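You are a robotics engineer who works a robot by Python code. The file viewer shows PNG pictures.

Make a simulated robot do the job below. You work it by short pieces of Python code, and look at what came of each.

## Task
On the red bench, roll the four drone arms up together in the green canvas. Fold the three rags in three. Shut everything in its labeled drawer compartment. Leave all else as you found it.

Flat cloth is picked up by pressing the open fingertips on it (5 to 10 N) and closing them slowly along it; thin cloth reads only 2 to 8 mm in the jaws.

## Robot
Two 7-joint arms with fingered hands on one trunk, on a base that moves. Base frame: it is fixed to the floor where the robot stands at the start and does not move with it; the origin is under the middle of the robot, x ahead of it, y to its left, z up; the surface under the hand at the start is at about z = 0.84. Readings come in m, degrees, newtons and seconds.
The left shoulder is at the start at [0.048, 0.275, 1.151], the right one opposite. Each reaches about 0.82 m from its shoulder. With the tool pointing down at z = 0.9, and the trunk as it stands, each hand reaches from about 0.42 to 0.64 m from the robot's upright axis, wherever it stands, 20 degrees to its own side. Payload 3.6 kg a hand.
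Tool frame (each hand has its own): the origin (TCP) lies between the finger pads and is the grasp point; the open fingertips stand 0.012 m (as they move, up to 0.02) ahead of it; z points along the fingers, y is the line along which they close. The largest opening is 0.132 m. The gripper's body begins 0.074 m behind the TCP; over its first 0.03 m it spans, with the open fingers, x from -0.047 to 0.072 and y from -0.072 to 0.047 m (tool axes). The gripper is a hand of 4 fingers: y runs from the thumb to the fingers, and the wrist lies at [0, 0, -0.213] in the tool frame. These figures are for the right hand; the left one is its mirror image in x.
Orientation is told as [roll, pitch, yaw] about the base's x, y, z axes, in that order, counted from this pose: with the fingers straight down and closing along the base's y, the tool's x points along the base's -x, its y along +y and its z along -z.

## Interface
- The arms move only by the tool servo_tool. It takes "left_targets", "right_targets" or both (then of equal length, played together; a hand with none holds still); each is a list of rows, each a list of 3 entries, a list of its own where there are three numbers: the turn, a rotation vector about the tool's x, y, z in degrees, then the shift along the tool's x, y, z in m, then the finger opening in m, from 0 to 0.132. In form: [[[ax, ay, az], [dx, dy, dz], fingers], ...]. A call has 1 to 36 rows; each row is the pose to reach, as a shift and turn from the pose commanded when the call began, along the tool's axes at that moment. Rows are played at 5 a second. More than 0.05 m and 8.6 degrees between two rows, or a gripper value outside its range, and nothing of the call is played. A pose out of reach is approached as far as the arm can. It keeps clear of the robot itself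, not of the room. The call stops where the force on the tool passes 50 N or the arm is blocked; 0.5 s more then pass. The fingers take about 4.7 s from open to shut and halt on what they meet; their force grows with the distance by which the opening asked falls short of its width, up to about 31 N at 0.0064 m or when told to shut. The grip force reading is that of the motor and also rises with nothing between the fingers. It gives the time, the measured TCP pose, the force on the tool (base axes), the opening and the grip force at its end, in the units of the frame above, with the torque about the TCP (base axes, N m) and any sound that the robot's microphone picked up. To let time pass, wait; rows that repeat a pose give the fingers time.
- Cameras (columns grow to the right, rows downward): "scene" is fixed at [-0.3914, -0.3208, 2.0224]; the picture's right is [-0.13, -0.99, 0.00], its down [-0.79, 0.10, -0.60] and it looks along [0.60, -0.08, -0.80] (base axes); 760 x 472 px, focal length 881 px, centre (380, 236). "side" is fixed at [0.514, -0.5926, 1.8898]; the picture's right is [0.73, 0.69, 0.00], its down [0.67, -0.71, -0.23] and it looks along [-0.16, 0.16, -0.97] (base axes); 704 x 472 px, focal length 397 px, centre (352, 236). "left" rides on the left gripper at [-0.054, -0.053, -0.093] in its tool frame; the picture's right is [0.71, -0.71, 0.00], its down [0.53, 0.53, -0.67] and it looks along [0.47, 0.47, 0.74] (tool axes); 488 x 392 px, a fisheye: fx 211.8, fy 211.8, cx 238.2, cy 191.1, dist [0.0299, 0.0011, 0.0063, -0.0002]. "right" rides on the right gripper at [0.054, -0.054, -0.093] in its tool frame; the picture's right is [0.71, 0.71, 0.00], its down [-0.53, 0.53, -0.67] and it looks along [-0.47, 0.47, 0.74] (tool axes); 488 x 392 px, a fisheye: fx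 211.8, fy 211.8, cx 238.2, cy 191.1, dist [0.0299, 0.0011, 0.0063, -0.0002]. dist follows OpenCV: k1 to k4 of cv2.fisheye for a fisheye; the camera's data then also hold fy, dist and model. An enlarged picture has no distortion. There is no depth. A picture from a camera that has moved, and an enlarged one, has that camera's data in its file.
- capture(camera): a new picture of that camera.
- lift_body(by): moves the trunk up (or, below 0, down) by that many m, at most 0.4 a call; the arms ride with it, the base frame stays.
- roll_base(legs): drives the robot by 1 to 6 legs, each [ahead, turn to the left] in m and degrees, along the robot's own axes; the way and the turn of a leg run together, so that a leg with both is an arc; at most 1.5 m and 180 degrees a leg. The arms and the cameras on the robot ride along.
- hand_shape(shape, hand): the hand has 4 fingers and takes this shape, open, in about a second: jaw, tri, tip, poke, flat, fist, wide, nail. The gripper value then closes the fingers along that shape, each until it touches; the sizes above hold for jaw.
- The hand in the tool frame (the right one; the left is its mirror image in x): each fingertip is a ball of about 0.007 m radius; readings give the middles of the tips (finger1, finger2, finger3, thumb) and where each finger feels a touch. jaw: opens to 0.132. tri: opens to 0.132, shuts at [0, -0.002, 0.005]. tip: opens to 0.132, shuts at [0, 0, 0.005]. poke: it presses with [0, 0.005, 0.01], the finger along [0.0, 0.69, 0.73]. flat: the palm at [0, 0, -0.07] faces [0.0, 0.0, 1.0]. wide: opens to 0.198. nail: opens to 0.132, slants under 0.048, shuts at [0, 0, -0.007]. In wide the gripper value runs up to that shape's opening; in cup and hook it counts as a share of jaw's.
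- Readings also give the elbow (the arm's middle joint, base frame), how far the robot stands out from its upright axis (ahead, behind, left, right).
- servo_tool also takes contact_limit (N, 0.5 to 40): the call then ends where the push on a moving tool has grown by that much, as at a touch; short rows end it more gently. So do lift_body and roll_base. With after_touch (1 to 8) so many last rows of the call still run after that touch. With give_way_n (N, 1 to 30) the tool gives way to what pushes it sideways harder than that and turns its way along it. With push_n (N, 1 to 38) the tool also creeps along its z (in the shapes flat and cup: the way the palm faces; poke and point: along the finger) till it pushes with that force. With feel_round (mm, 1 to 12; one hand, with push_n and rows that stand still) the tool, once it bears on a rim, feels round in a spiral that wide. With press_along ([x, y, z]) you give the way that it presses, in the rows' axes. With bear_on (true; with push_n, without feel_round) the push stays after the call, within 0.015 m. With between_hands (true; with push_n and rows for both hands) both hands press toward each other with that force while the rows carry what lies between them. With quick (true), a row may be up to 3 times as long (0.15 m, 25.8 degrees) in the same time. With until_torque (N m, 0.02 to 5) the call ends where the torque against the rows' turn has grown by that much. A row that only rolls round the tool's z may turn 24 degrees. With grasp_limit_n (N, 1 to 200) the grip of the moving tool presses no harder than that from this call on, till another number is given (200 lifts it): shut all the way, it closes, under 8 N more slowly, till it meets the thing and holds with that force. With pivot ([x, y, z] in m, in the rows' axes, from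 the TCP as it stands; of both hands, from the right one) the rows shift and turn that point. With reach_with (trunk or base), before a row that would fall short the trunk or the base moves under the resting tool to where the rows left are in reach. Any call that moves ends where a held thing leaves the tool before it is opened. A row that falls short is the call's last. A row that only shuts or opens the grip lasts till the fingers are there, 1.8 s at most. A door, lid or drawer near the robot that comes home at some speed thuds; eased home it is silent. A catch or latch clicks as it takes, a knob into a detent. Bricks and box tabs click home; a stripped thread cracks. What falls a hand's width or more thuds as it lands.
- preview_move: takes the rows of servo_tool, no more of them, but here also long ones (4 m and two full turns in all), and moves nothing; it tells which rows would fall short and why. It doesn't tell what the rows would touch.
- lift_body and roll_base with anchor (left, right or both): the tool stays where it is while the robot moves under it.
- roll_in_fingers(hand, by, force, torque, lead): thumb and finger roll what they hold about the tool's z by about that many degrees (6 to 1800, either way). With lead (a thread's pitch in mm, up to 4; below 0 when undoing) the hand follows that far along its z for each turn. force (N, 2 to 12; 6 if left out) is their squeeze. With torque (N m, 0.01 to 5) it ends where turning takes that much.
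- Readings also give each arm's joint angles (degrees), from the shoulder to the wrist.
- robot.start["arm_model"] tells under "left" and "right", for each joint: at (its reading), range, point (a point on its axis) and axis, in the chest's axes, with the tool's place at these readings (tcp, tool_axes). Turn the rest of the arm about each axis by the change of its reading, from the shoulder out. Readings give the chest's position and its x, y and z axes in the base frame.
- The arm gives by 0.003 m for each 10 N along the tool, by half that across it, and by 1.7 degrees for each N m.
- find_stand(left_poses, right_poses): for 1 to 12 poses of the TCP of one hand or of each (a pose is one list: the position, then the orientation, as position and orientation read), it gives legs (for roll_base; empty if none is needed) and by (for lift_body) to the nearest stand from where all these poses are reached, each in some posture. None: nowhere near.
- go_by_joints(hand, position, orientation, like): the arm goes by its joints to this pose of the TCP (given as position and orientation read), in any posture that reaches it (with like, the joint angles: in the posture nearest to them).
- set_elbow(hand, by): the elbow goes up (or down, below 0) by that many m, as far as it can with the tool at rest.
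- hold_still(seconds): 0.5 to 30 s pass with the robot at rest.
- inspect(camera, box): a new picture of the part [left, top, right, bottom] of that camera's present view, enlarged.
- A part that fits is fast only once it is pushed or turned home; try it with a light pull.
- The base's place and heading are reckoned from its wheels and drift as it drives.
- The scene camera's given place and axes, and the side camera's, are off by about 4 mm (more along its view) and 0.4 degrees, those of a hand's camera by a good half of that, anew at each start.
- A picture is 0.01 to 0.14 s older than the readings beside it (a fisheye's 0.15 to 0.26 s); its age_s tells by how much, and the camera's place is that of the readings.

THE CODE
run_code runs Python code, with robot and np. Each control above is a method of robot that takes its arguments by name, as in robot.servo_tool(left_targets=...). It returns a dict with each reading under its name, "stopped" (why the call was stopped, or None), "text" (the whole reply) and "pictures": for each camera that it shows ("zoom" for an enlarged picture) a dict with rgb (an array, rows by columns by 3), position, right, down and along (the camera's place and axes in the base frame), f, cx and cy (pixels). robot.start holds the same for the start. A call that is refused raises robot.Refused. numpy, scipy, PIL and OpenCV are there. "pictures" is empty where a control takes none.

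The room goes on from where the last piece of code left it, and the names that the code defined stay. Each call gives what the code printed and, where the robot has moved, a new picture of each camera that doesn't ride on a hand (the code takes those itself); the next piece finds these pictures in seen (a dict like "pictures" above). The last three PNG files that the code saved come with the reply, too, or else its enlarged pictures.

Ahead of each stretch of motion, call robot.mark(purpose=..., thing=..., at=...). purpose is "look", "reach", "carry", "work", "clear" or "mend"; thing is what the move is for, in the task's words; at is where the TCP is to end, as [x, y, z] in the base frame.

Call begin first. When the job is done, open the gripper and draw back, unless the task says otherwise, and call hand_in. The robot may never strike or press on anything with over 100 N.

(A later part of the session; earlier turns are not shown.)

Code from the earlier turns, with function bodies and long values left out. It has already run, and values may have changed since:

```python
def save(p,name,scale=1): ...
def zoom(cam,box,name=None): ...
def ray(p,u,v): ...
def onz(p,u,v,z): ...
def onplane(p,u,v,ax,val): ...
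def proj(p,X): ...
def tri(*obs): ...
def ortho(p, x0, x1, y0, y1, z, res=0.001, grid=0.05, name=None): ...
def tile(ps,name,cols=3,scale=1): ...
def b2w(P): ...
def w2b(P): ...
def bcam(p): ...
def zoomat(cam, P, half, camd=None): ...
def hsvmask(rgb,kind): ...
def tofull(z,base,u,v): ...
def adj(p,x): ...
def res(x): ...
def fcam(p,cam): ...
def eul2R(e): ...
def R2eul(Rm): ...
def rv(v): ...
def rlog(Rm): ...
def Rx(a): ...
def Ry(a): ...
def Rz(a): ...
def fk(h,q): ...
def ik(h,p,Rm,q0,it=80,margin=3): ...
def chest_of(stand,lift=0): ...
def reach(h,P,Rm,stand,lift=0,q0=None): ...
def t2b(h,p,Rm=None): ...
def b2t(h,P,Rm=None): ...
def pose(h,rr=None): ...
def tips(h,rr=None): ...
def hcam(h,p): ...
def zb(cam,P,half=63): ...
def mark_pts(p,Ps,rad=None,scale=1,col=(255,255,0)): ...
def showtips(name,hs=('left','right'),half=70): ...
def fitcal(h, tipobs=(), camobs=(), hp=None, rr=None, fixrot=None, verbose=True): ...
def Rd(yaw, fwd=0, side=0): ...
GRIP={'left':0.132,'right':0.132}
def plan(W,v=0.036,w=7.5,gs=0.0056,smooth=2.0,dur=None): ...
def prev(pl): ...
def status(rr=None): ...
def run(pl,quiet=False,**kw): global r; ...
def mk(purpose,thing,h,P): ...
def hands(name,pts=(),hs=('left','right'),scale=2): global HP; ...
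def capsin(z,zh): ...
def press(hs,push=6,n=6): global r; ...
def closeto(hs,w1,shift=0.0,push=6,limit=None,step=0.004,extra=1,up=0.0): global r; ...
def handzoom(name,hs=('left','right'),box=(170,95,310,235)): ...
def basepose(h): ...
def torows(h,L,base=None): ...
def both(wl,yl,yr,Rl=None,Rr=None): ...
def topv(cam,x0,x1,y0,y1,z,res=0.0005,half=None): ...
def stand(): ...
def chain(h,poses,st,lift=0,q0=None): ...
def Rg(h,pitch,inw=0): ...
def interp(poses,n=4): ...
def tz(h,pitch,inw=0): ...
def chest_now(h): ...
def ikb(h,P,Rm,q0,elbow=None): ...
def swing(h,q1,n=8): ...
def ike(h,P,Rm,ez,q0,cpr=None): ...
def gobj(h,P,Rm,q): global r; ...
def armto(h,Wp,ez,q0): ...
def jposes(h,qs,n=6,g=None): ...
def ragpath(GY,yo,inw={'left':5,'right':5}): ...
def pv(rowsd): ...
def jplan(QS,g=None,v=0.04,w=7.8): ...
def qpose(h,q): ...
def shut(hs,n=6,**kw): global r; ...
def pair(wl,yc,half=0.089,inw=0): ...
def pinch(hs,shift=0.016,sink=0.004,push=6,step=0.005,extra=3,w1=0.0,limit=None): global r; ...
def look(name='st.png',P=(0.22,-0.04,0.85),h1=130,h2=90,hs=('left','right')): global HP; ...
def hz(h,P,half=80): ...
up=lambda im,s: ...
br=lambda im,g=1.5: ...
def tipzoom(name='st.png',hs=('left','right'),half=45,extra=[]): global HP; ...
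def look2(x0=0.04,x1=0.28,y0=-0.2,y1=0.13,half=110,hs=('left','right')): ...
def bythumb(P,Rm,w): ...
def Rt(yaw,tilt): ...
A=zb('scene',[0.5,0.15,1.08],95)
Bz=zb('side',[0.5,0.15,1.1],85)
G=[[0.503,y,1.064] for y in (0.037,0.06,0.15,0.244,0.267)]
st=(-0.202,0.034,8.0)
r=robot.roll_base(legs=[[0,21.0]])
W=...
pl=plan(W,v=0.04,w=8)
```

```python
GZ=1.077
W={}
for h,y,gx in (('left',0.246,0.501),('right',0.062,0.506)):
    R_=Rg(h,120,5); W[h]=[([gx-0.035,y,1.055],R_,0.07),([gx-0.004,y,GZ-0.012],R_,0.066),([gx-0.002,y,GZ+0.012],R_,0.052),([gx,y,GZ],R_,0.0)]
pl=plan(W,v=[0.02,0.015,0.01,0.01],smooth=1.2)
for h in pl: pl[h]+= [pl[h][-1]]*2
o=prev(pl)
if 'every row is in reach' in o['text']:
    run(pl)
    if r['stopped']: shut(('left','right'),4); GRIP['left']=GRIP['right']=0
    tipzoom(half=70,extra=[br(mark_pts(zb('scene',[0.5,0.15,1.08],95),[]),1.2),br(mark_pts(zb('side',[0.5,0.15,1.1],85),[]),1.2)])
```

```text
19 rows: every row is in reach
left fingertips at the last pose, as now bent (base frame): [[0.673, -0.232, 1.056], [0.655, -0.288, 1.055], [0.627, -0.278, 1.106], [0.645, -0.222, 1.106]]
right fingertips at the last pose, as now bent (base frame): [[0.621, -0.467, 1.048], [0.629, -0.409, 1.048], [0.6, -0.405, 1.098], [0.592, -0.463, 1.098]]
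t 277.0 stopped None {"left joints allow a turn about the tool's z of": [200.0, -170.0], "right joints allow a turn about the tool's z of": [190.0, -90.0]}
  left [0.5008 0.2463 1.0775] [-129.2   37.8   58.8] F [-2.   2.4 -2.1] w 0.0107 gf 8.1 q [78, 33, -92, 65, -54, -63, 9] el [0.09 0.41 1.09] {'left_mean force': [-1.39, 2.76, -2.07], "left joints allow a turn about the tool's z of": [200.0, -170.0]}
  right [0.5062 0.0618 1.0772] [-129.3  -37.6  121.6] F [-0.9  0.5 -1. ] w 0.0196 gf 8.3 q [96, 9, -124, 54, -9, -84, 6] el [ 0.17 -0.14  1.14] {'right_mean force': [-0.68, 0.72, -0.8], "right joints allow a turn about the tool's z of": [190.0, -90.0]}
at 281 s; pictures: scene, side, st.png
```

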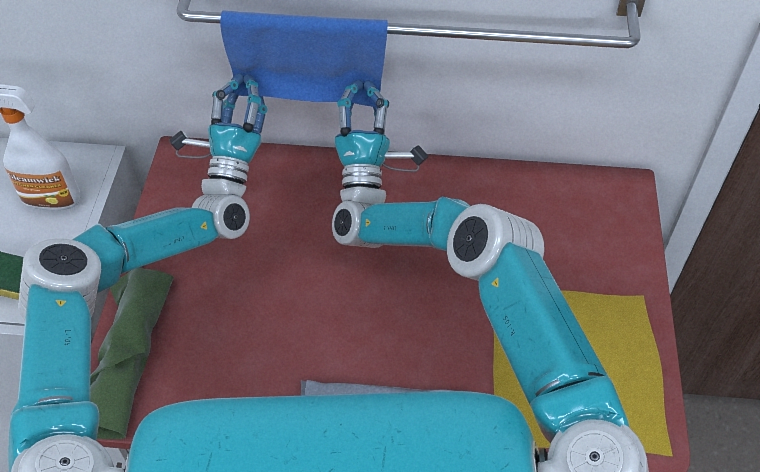

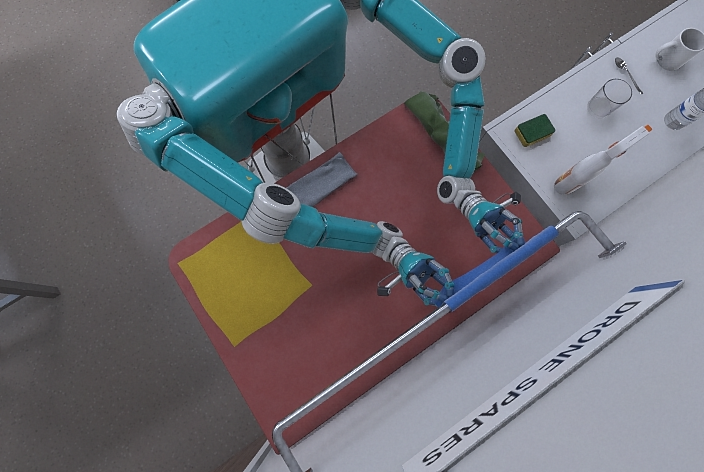

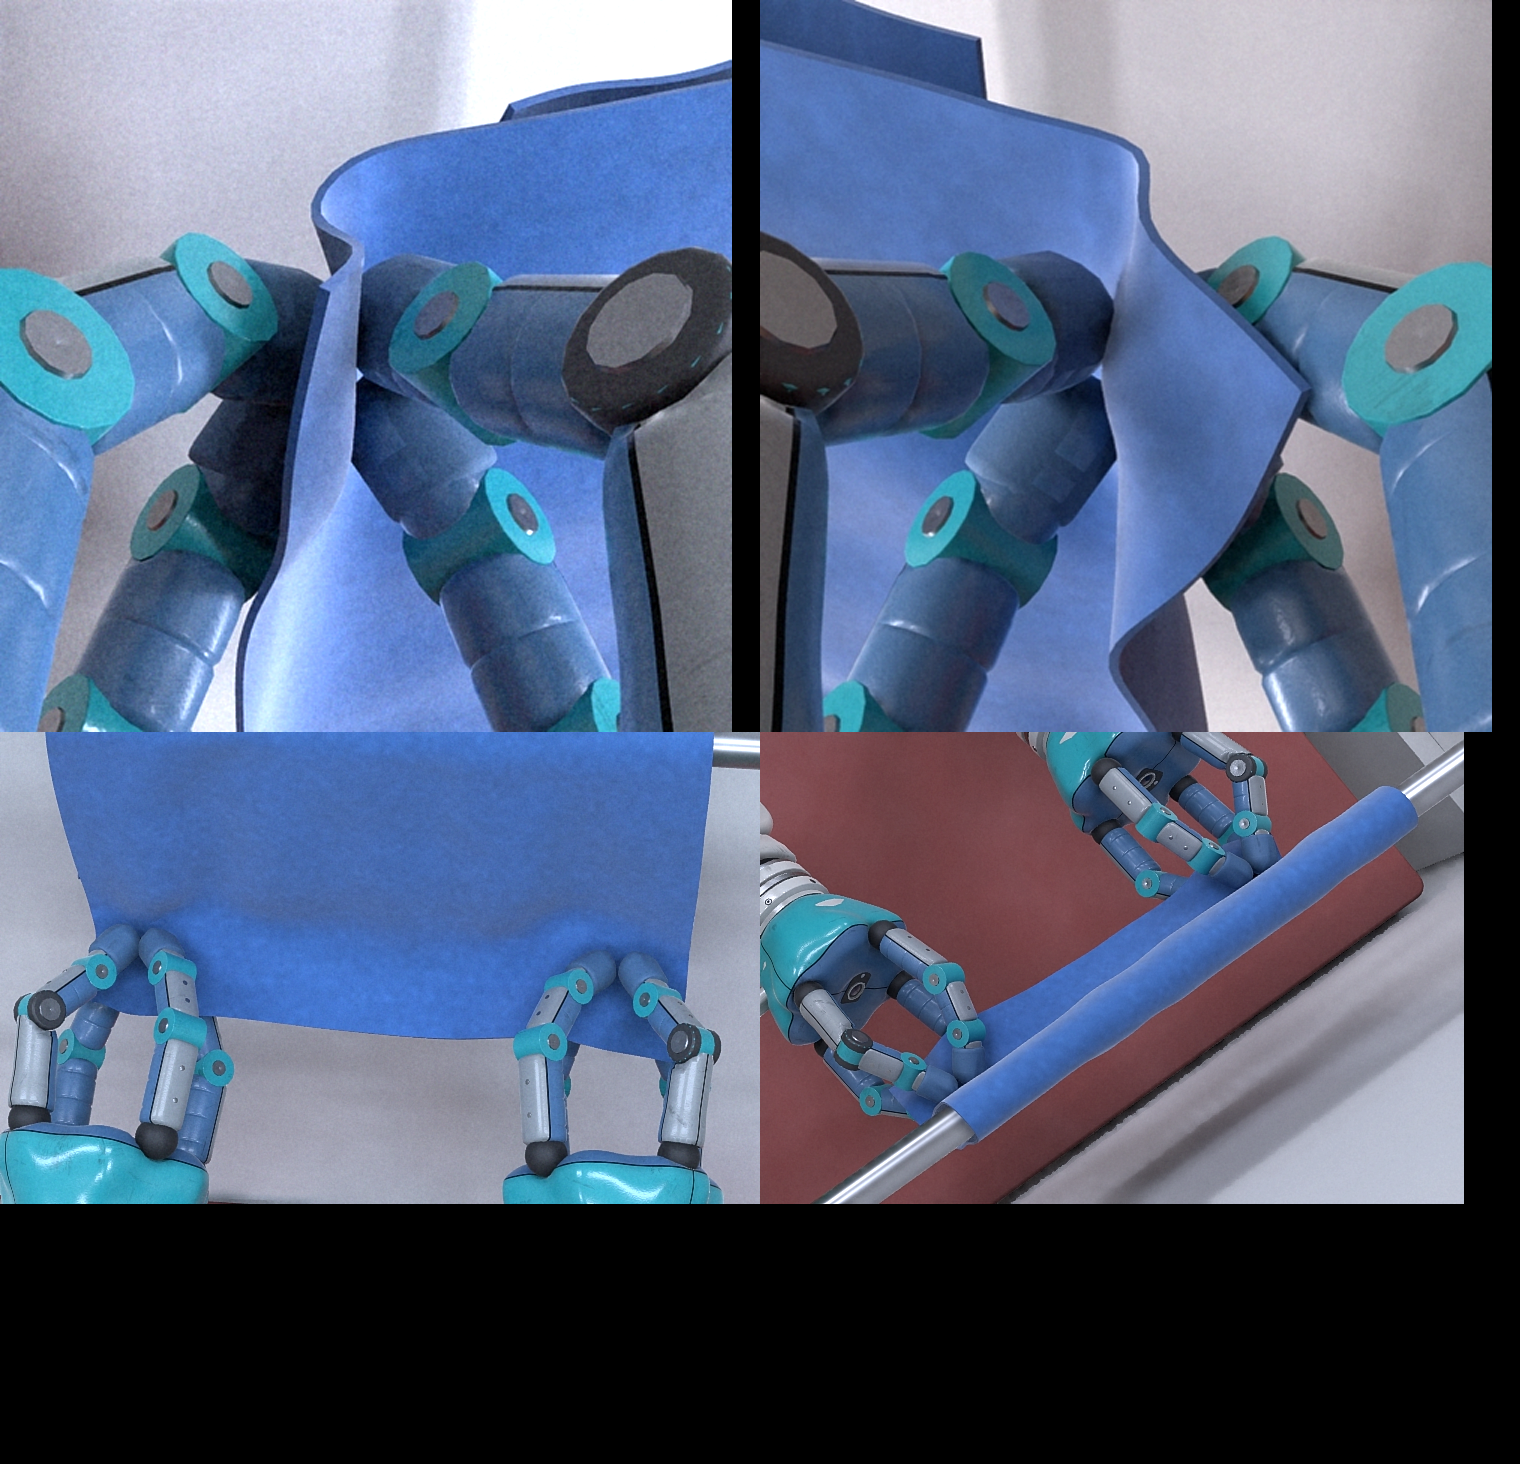

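```python
W=pair([(0.46,1.095,110),(0.39,1.12,85),(0.31,1.13,55),(0.255,1.13,35),(0.30,1.128,29)],[0.154,0.154,0.15,0.135,0.095],half=0.092,inw=[5,3,0,0,0])
pl=plan(W,v=[0.02,0.025,0.025,0.02,0.014],w=6); o=prev(pl)
if 'every row is in reach' in o['text']:
    mk('carry','blue rag','left',[0.12,0.187,0.94]); run(pl)
    tipzoom(half=190,extra=[br(mark_pts(zb('scene',[0.3,0.095,0.98],150),[]),1.2),br(mark_pts(zb('side',[0.3,0.095,0.98],110),[]),1.2)])
```

```text
22 rows: every row is in reach
left fingertips at the last pose, as now bent (base frame): [[0.435, -0.259, 1.124], [0.432, -0.27, 1.122], [0.443, -0.273, 1.128], [0.447, -0.26, 1.129]]
right fingertips at the last pose, as now bent (base frame): [[0.388, -0.449, 1.118], [0.388, -0.438, 1.116], [0.401, -0.441, 1.122], [0.398, -0.455, 1.123]]
t 290.3 stopped None {"left joints allow a turn about the tool's z of": [100.0, -240.0], "right joints allow a turn about the tool's z of": [220.0, -120.0]}
  left [0.2997 0.1868 1.1284] [-21.4  20.3 131.3] F [-0.2 -1.1 -0.8] w 0.0107 gf 8.0 q [119, 52, -88, 99, 95, -73, -69] el [0.03 0.43 1.32] {"left joints allow a turn about the tool's z of": [100.0, -240.0]}
  right [0.2997 0.0026 1.127 ] [-21.2 -20.3  49. ] F [-0.9  1.  -0.2] w 0.0129 gf 7.6 q [116, 44, -80, 100, 89, -86, -47] el [ 0.15 -0.29  1.31] {"right joints allow a turn about the tool's z of": [220.0, -120.0]}
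at 294 s; pictures: scene, side, st.png
```

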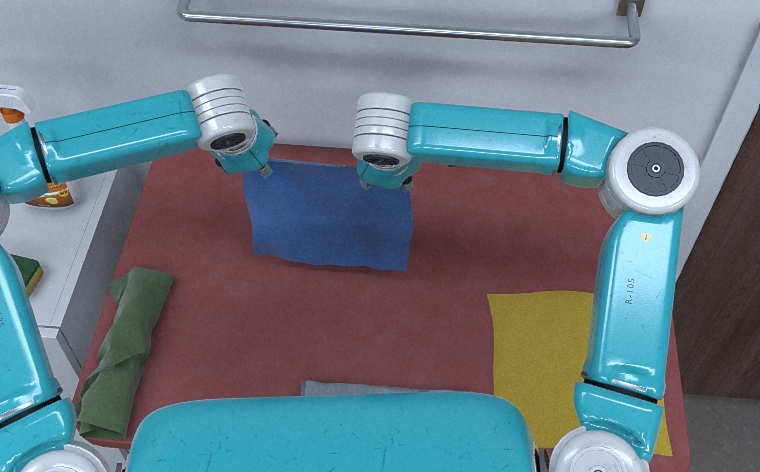

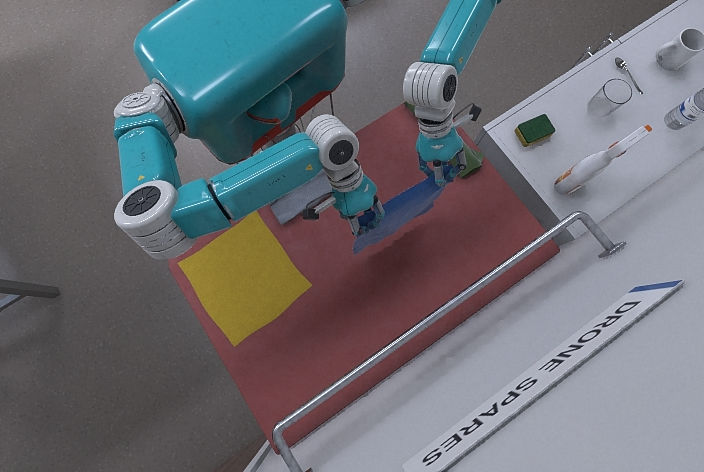

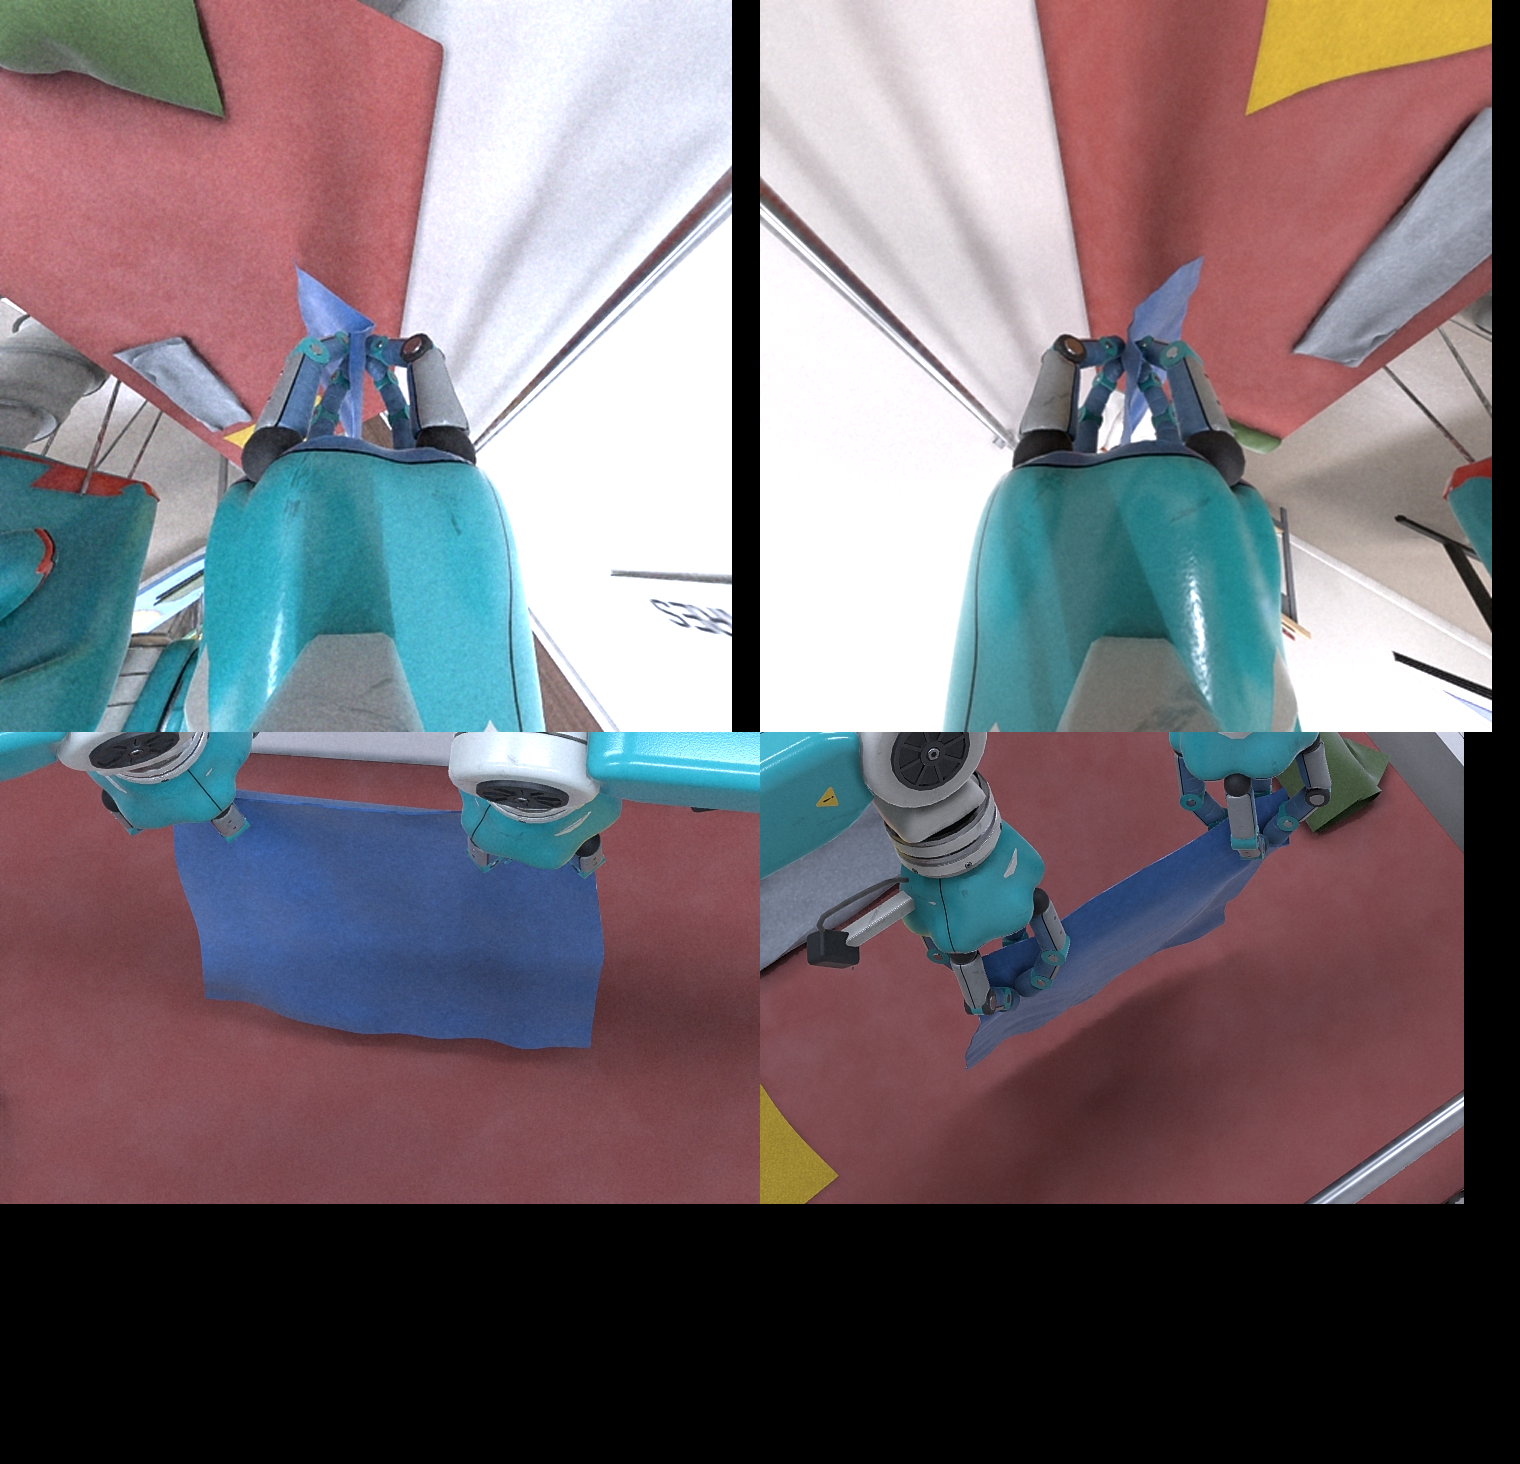

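```python
A=zb('scene',[0.3,0.095,0.98],150); Bz=zb('side',[0.3,0.095,0.98],110)
print('right low',tri((A,590,1048-732),(Bz,967-760,1069-732)))
print('left low',tri((A,205,998-732),(Bz,1228-760,920-732)))
Pr=tri((A,590,316),(Bz,207,337))[0]
print('top edge mid',onplane(A,350,803-732,0,0.29),onplane(Bz,1130-760,877-732,0,0.29),onplane(A,350,803-732,0,0.285),onplane(Bz,1130-760,877-732,0,0.285))
tile([br(mark_pts(A,[Pr]),1.2),br(mark_pts(Bz,[Pr]),1.2)],'st.png',2)
```

```text
right low (array([ 0.29464466, -0.03106782,  0.92351575]), [0.00011488245941959701, 0.0001148824594195917])
left low (array([0.30986645, 0.20853838, 0.92281375]), [0.00042319808685098746, 0.0004231980868509763])
top edge mid [0.29       0.10202013 1.13547373] [0.29       0.09027329 1.16507483] [0.285      0.10095085 1.14112611] [0.285      0.09734274 1.14219696]
at 299 s; pictures: st.png
```

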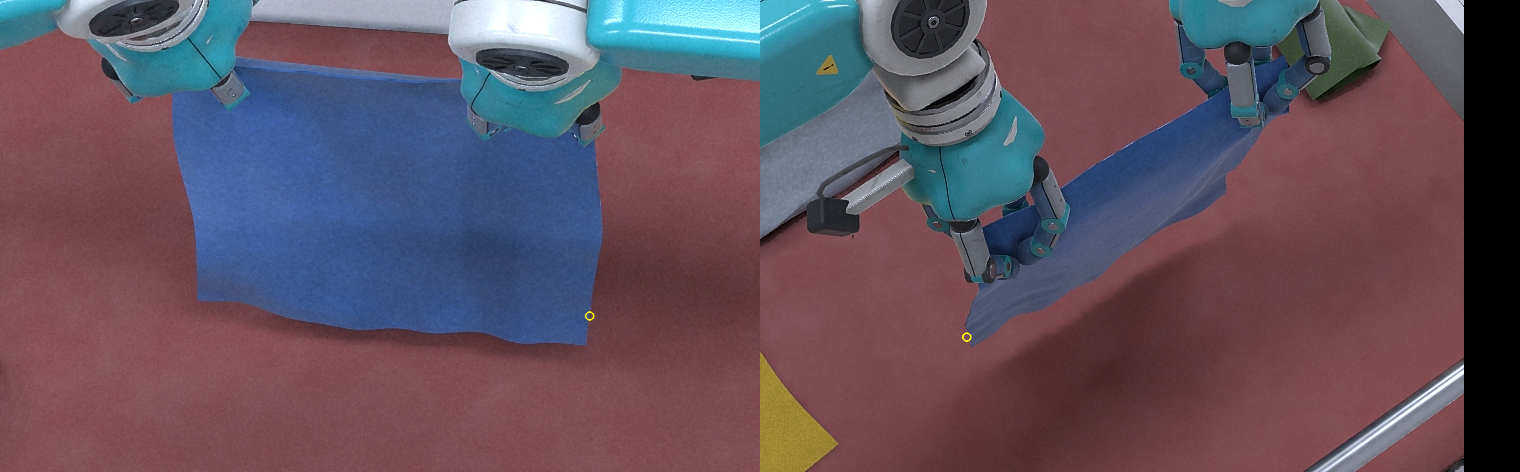

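```python
print('right low',tri((A,586,345),(Bz,972-760,346)))
ims=[]
for k in range(3):
    A=zb('scene',[0.3,0.095,0.98],150); Bz=zb('side',[0.3,0.095,0.98],110); ims+=[br(mark_pts(A,[Pr]),1.2),br(mark_pts(Bz,[Pr]),1.2)]
tile(ims,'st.png',2)
```

```text
right low (array([ 0.29740022, -0.02869179,  0.88878361]), [0.0006769854625078889, 0.0006769854625078801])
at 306 s; pictures: st.png
```

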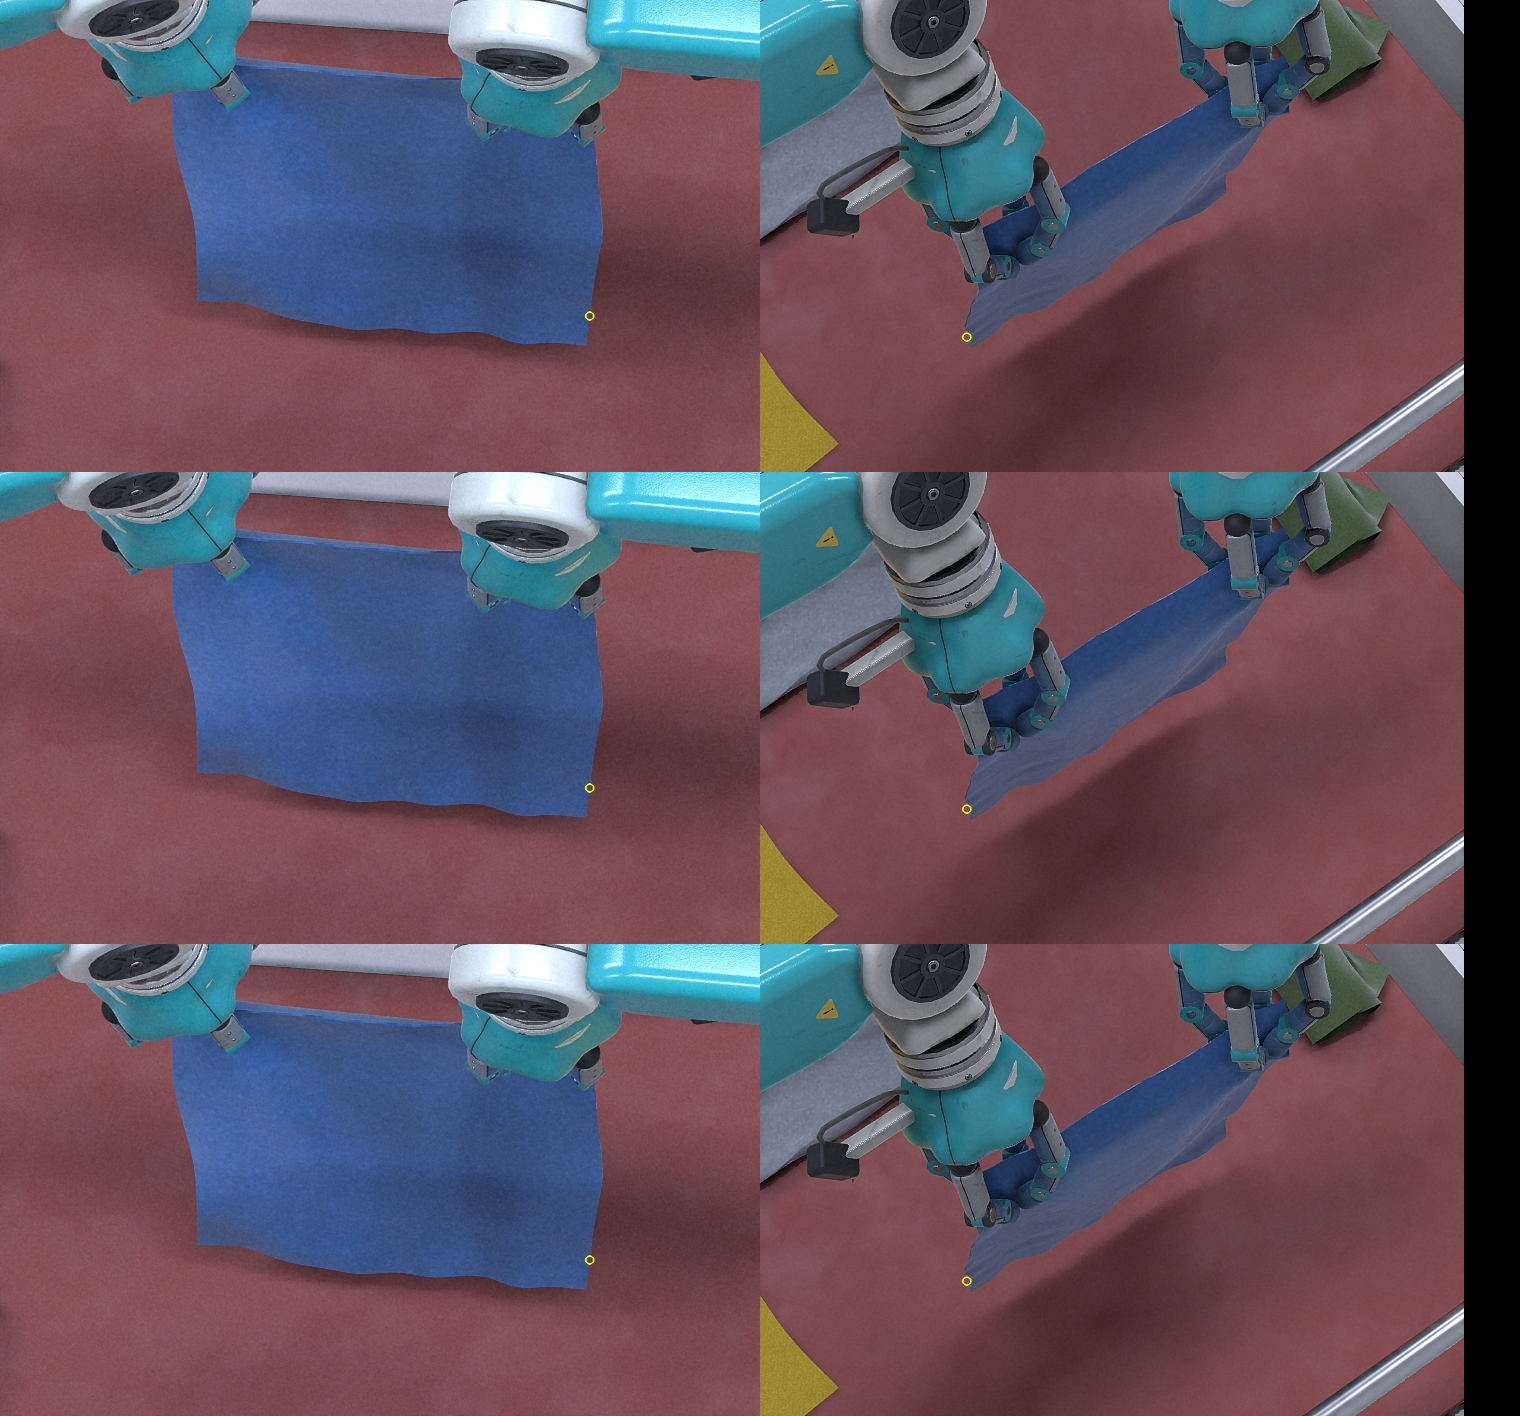

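```python
W=pair([(0.322,1.108,27),(0.325,1.096,26),(0.298,1.072,24),(0.21,1.005,16),(0.138,0.940,8),(0.129,0.914,0),(0.160,0.905,-14),(0.183,0.889,-27)],0.095,half=0.092)
pl=plan(W,v=[0.01,0.008,0.014,0.02,0.02,0.012,0.012,0.01],w=5); o=prev(pl)
if 'every row is in reach' in o['text']:
    mk('work','blue rag','left',[0.195,0.187,0.87]); run(pl)
    look2(0.08,0.36,-0.08,0.27,half=130)
```

```text
28 rows: every row is in reach
left fingertips at the last pose, as now bent (base frame): [[0.319, -0.23, 0.889], [0.314, -0.241, 0.889], [0.325, -0.243, 0.883], [0.329, -0.23, 0.883]]
right fingertips at the last pose, as now bent (base frame): [[0.275, -0.422, 0.883], [0.273, -0.41, 0.882], [0.284, -0.414, 0.876], [0.282, -0.428, 0.875]]
t 316.3 stopped None {"left joints allow a turn about the tool's z of": [90.0, -280.0], "right joints allow a turn about the tool's z of": [260.0, -110.0]}
  left [0.1818 0.188  0.8891] [ 20.  -19.2 131.6] F [-0.1 -0.2  1.3] w 0.0107 gf 7.8 q [93, 36, -95, 83, 122, -87, -84] el [0.1  0.4  1.17] {"left joints allow a turn about the tool's z of": [90.0, -280.0]}
  right [0.1836 0.0033 0.8884] [20.  18.9 48.4] F [-0.2  1.1  0.7] w 0.0129 gf 7.7 q [85, 32, -82, 86, 115, -86, -60] el [ 0.19 -0.27  1.14] {"right joints allow a turn about the tool's z of": [260.0, -110.0]}
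at 320 s; pictures: scene, side, st.png
```

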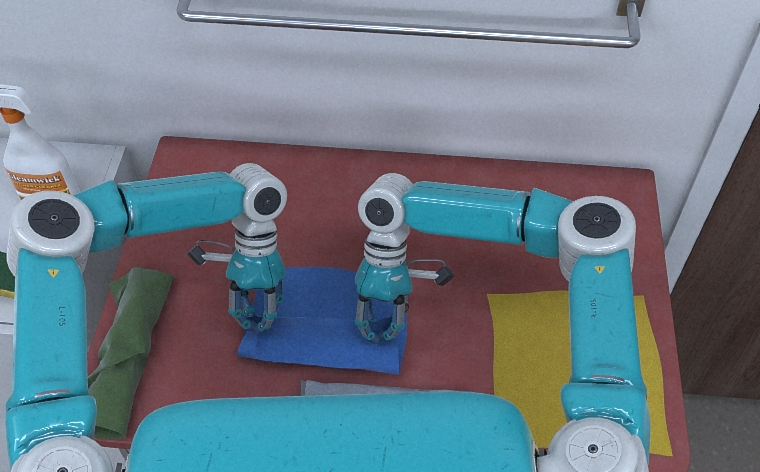

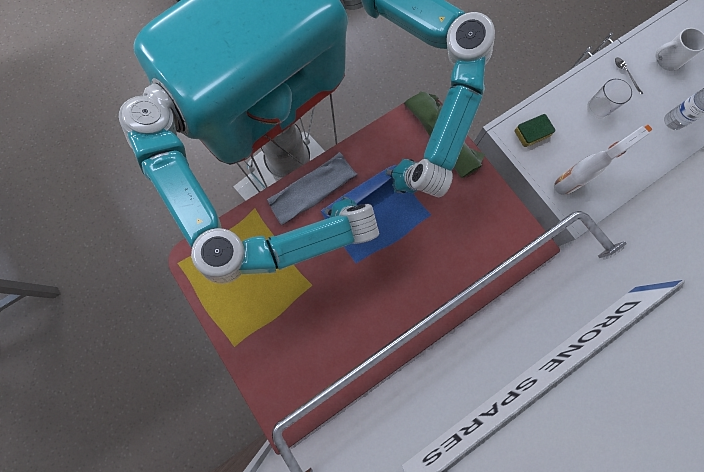

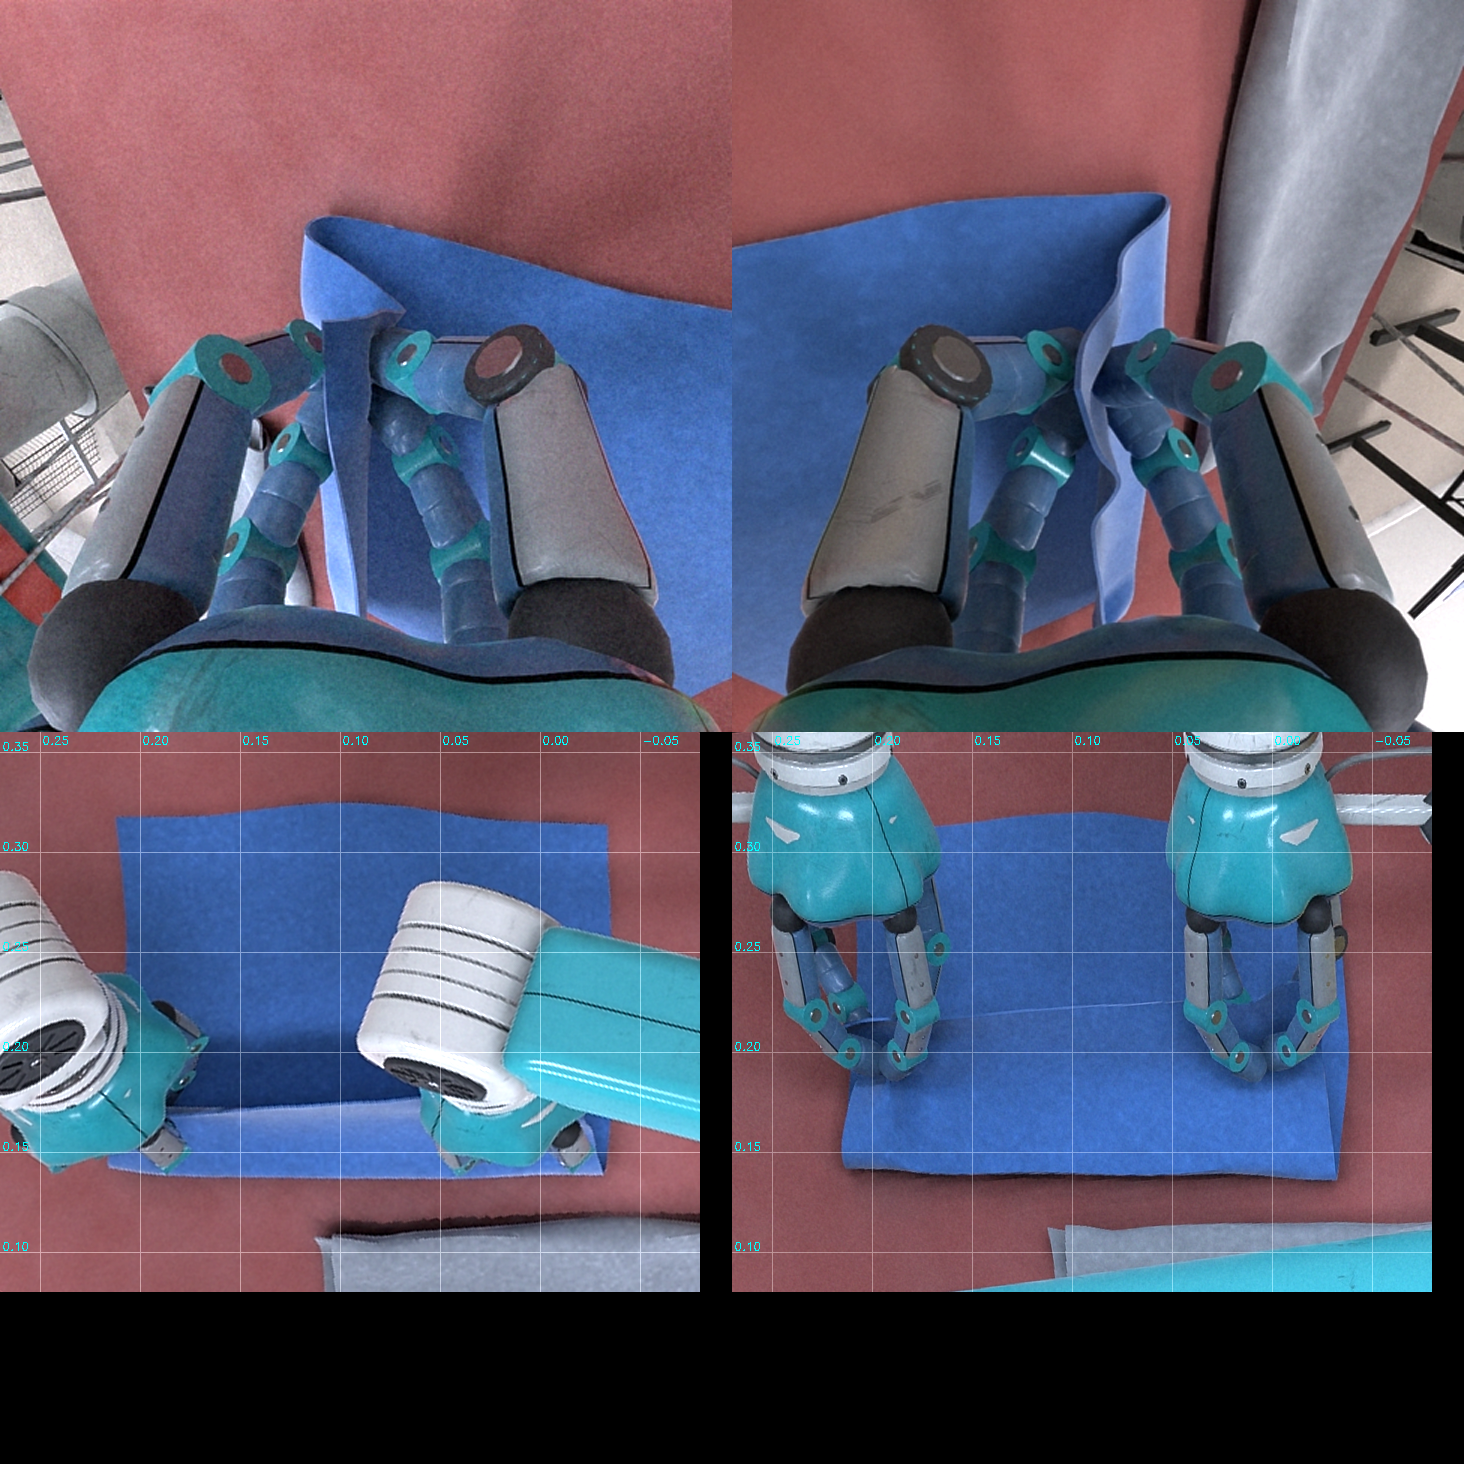

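```python
W={}
for h,y,y2,yw in (('left',0.187,0.197,108),('right',0.003,-0.018,84)):
    W[h]=[([0.197,y,0.869],Rg(h,-35),0.0),([0.203,y,0.874],Rg(h,-35),0.03),([0.232,y,0.90],Rg(h,-25),0.045),([0.30,y2,0.895],Rd(yw,-1),0.075)]
pl=plan(W,v=[0.008,0.005,0.015,0.025],w=7,smooth=1.5); o=prev(pl)
if 'every row is in reach' in o['text']:
    run(pl); mk('reach','blue rag','left',[0.303,0.195,0.856])
    for h in ('left','right'):
        r=robot.hand_shape(shape='tip',hand=h); GRIP[h]=0.132
    look2(0.08,0.36,-0.08,0.27,half=150)
```

```text
20 rows: every row is in reach
left fingertips at the last pose, as now bent (base frame): [[0.439, -0.248, 0.893], [0.431, -0.256, 0.892], [0.441, -0.264, 0.892], [0.45, -0.254, 0.892]]
right fingertips at the last pose, as now bent (base frame): [[0.386, -0.471, 0.889], [0.378, -0.463, 0.886], [0.39, -0.459, 0.886], [0.398, -0.47, 0.886]]
t 329.3 stopped None {"left joints allow a turn about the tool's z of": [60.0, -310.0], "right joints allow a turn about the tool's z of": [270.0, -70.0]}
  left [0.3005 0.1974 0.8958] [  0.7   0.  107.8] F [-0.   0.2  0.3] w 0.0744 gf 0.1 q [96, 36, -94, 77, 104, -74, -112] el [0.1  0.39 1.19] {"left joints allow a turn about the tool's z of": [60.0, -310.0]}
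  right [ 0.3004 -0.0187  0.8961] [ 0.5  0.3 84.1] F [-0.2  0.2  0.3] w 0.0747 gf 0.0 q [89, 36, -84, 85, 94, -80, -100] el [ 0.19 -0.28  1.16] {"right joints allow a turn about the tool's z of": [270.0, -70.0]}
at 331 s; pictures: scene, side, st.png
```

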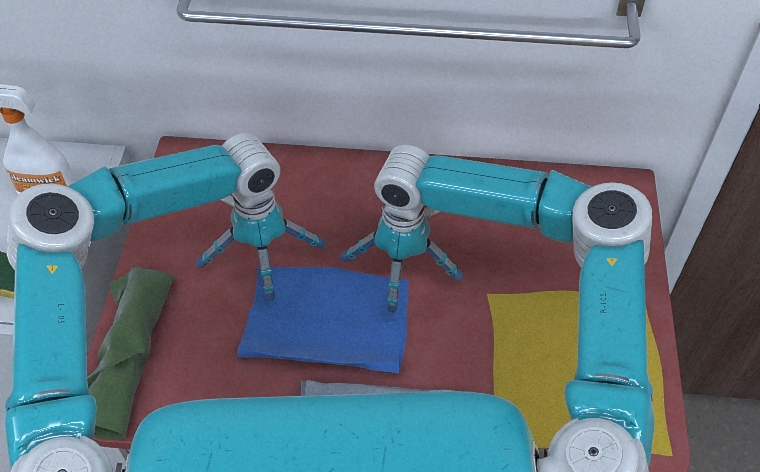

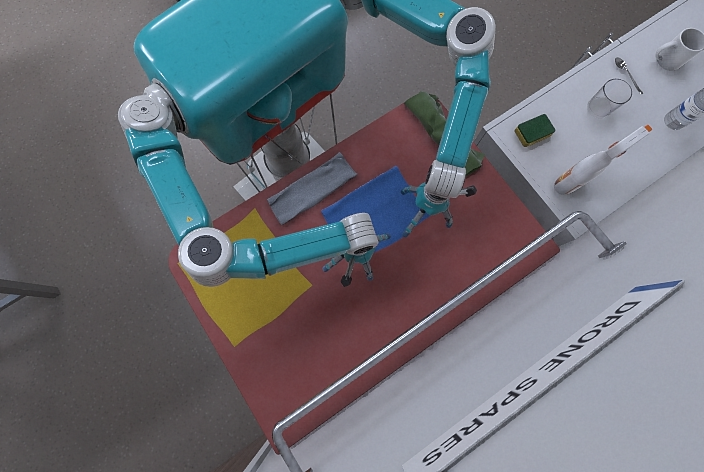

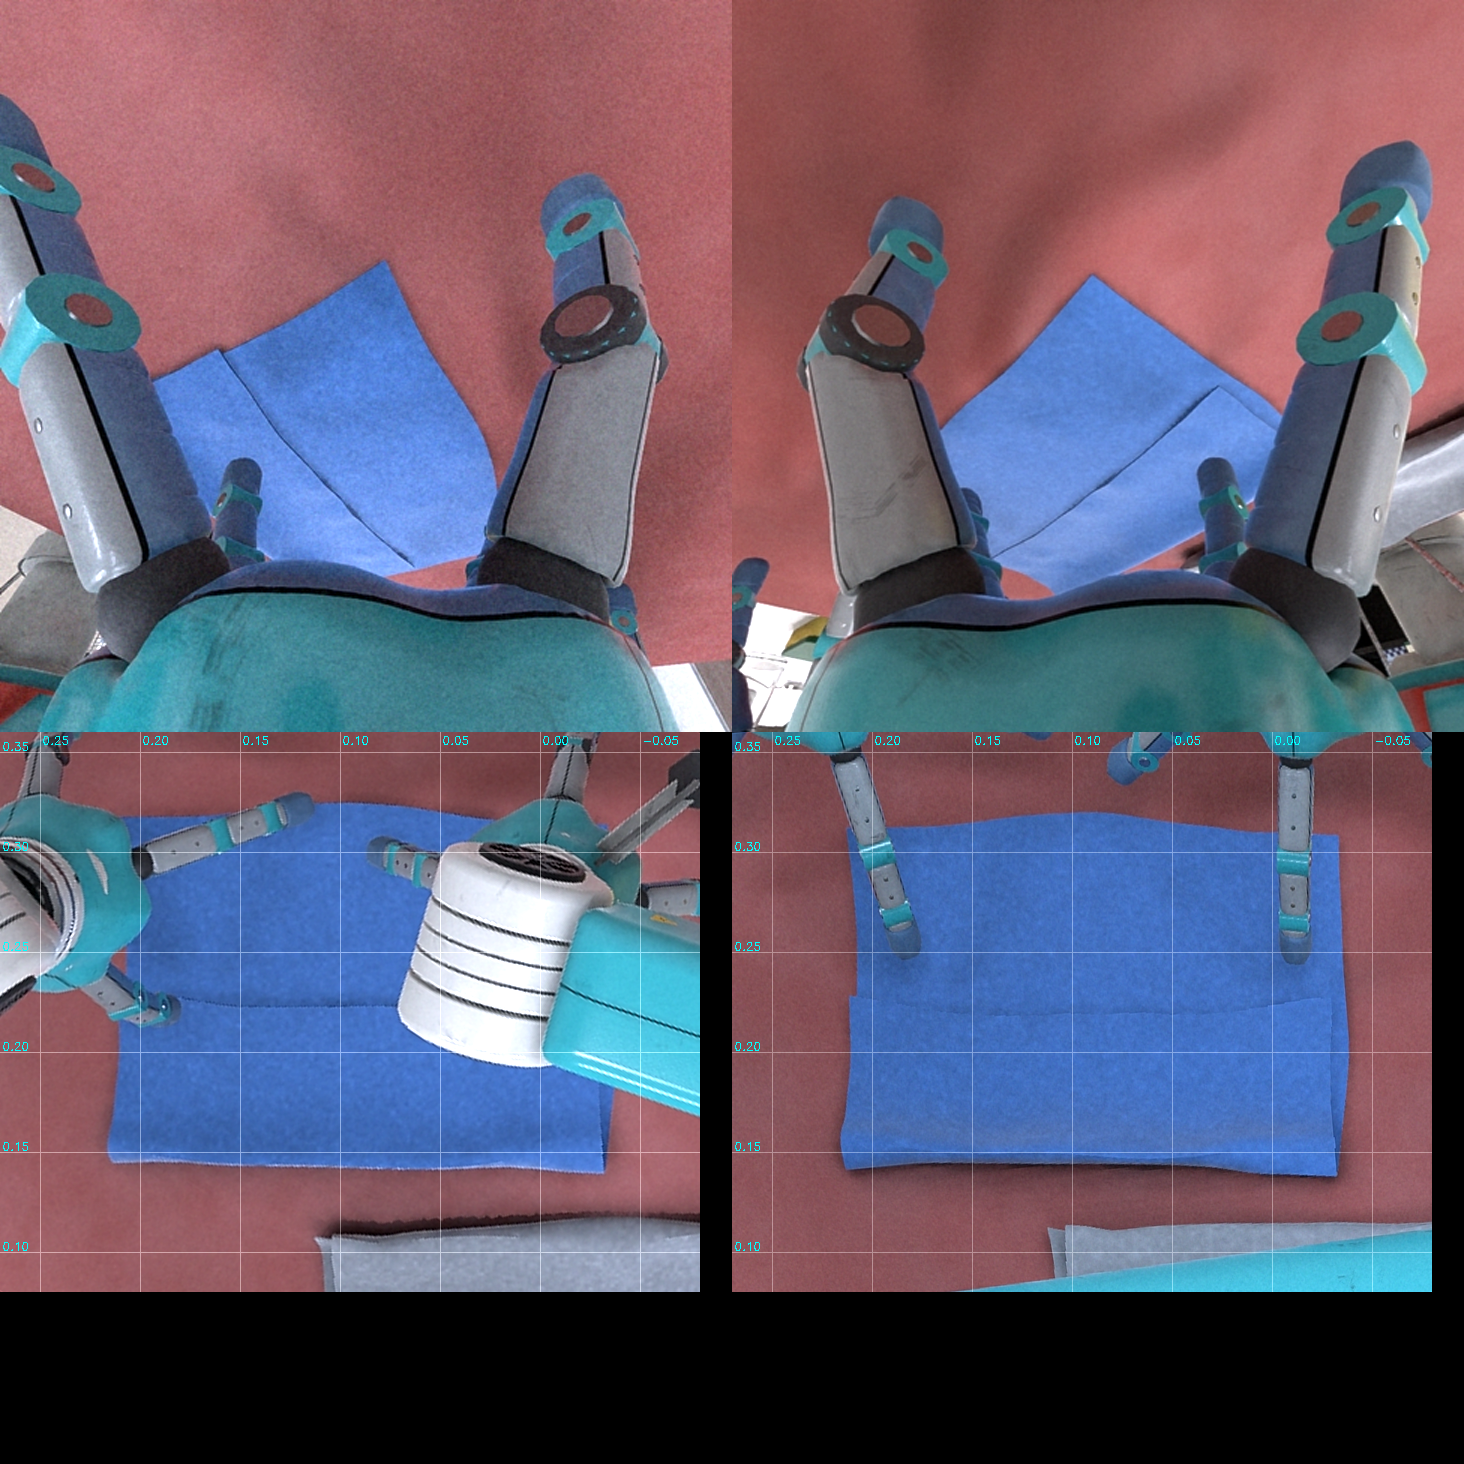

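```python
W={'left':[([0.305,0.198,0.868],Rd(103,-1),0.050),([0.305,0.198,0.8585],Rd(103,-1),0.046)],'right':[([0.301,-0.016,0.867],Rd(84,-1),0.050),([0.301,-0.016,0.857],Rd(84,-1),0.046)]}
pl=plan(W,v=[0.015,0.006],smooth=1.2); o=prev(pl)
run(pl,quiet=True)
press(('left','right'),6,5)
pinch(('left','right'),0.022,0.004,6)
look2(0.08,0.36,-0.08,0.27,half=60)
```

```text
18 rows: every row is in reach
left fingertips at the last pose, as now bent (base frame): [[0.446, -0.159, 0.868], [0.373, -0.255, 0.855], [0.444, -0.348, 0.864], [0.518, -0.256, 0.852]]
right fingertips at the last pose, as now bent (base frame): [[0.359, -0.55, 0.856], [0.321, -0.44, 0.847], [0.418, -0.38, 0.855], [0.456, -0.488, 0.845]]
t 336.7 stopped None {"left joints allow a turn about the tool's z of": [50.0, -310.0], "right joints allow a turn about the tool's z of": [270.0, -70.0]}
  left [0.3044 0.1984 0.8566] [  1.   -0.2 103.1] F [-0.4  1.2  7.2] w 0.0459 gf 0.0 q [91, 33, -94, 74, 101, -72, -118] el [0.11 0.39 1.16] {'left_mean force': [-0.07, 0.88, 5.1], 'left_touch': [None, None, None, [0.0035, -0.0321, 0.0114]], "left joints allow a turn about the tool's z of": [50.0, -310.0]}
  right [ 0.3006 -0.016   0.8549] [ 0.6 -0.3 84.1] F [-0.1 -1.3  7.3] w 0.0451 gf 0.1 q [86, 34, -86, 83, 92, -75, -101] el [ 0.19 -0.28  1.14] {'right_mean force': [-0.64, -0.78, 4.96], 'right_touch': [None, None, None, [0.0024, -0.0324, 0.0131]], "right joints allow a turn about the tool's z of": [270.0, -70.0]}
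[[-0.0915, 0.0002, -0.0058], [0.0001, 0.0288, 0.0051], [0.0937, 0.0001, -0.0072], [0.0004, -0.0288, 0.0058]] [[0.0942, 0.0007, -0.0085], [-0.0002, 0.0295, 0.0056], [-0.0964, -0.0002, -0.0095], [0.0005, -0.0284, 0.0051]]
t 339.5 stopped None {"left joints allow a turn about the tool's z of": [60.0, -310.0], "right joints allow a turn about the tool's z of": [270.0, -70.0]}
  left [0.284  0.1933 0.853 ] [  0.7  -0.2 103.2] F [1.7 1.1 5.8] w 0.0144 gf 7.7 q [91, 35, -95, 80, 99, -70, -113] el [0.1  0.4  1.16] {'left_mean force': [1.72, 0.35, 6.91], 'left_touch': [None, None, None, [0.0031, -0.0085, 0.0089]], "left joints allow a turn about the tool's z of": [60.0, -310.0]}
  right [ 0.2795 -0.0137  0.8518] [ 0.9 -0.2 84.1] F [ 1.7 -0.7  6.3] w 0.0159 gf 8.1 q [86, 34, -86, 88, 90, -75, -97] el [ 0.19 -0.28  1.14] {'right_mean force': [1.82, -0.72, 6.03], 'right_touch': [[0.0757, -0.0009, 0.009], None, None, [0.0015, -0.0093, 0.0099]], "right joints allow a turn about the tool's z of": [270.0, -70.0]}
[[-0.077, 0.0003, 0.0039], [-0.0002, 0.0061, 0.0011], [0.0845, -0.0004, -0.0011], [-0.0001, -0.0081, 0.0017]] [[0.0751, 0.0004, 0.0031], [0.0001, 0.0066, 0.0012], [-0.0813, -0.0009, 0.0017], [-0.0003, -0.0085, 0.0023]]
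at 339 s; pictures: scene, side, st.png
```

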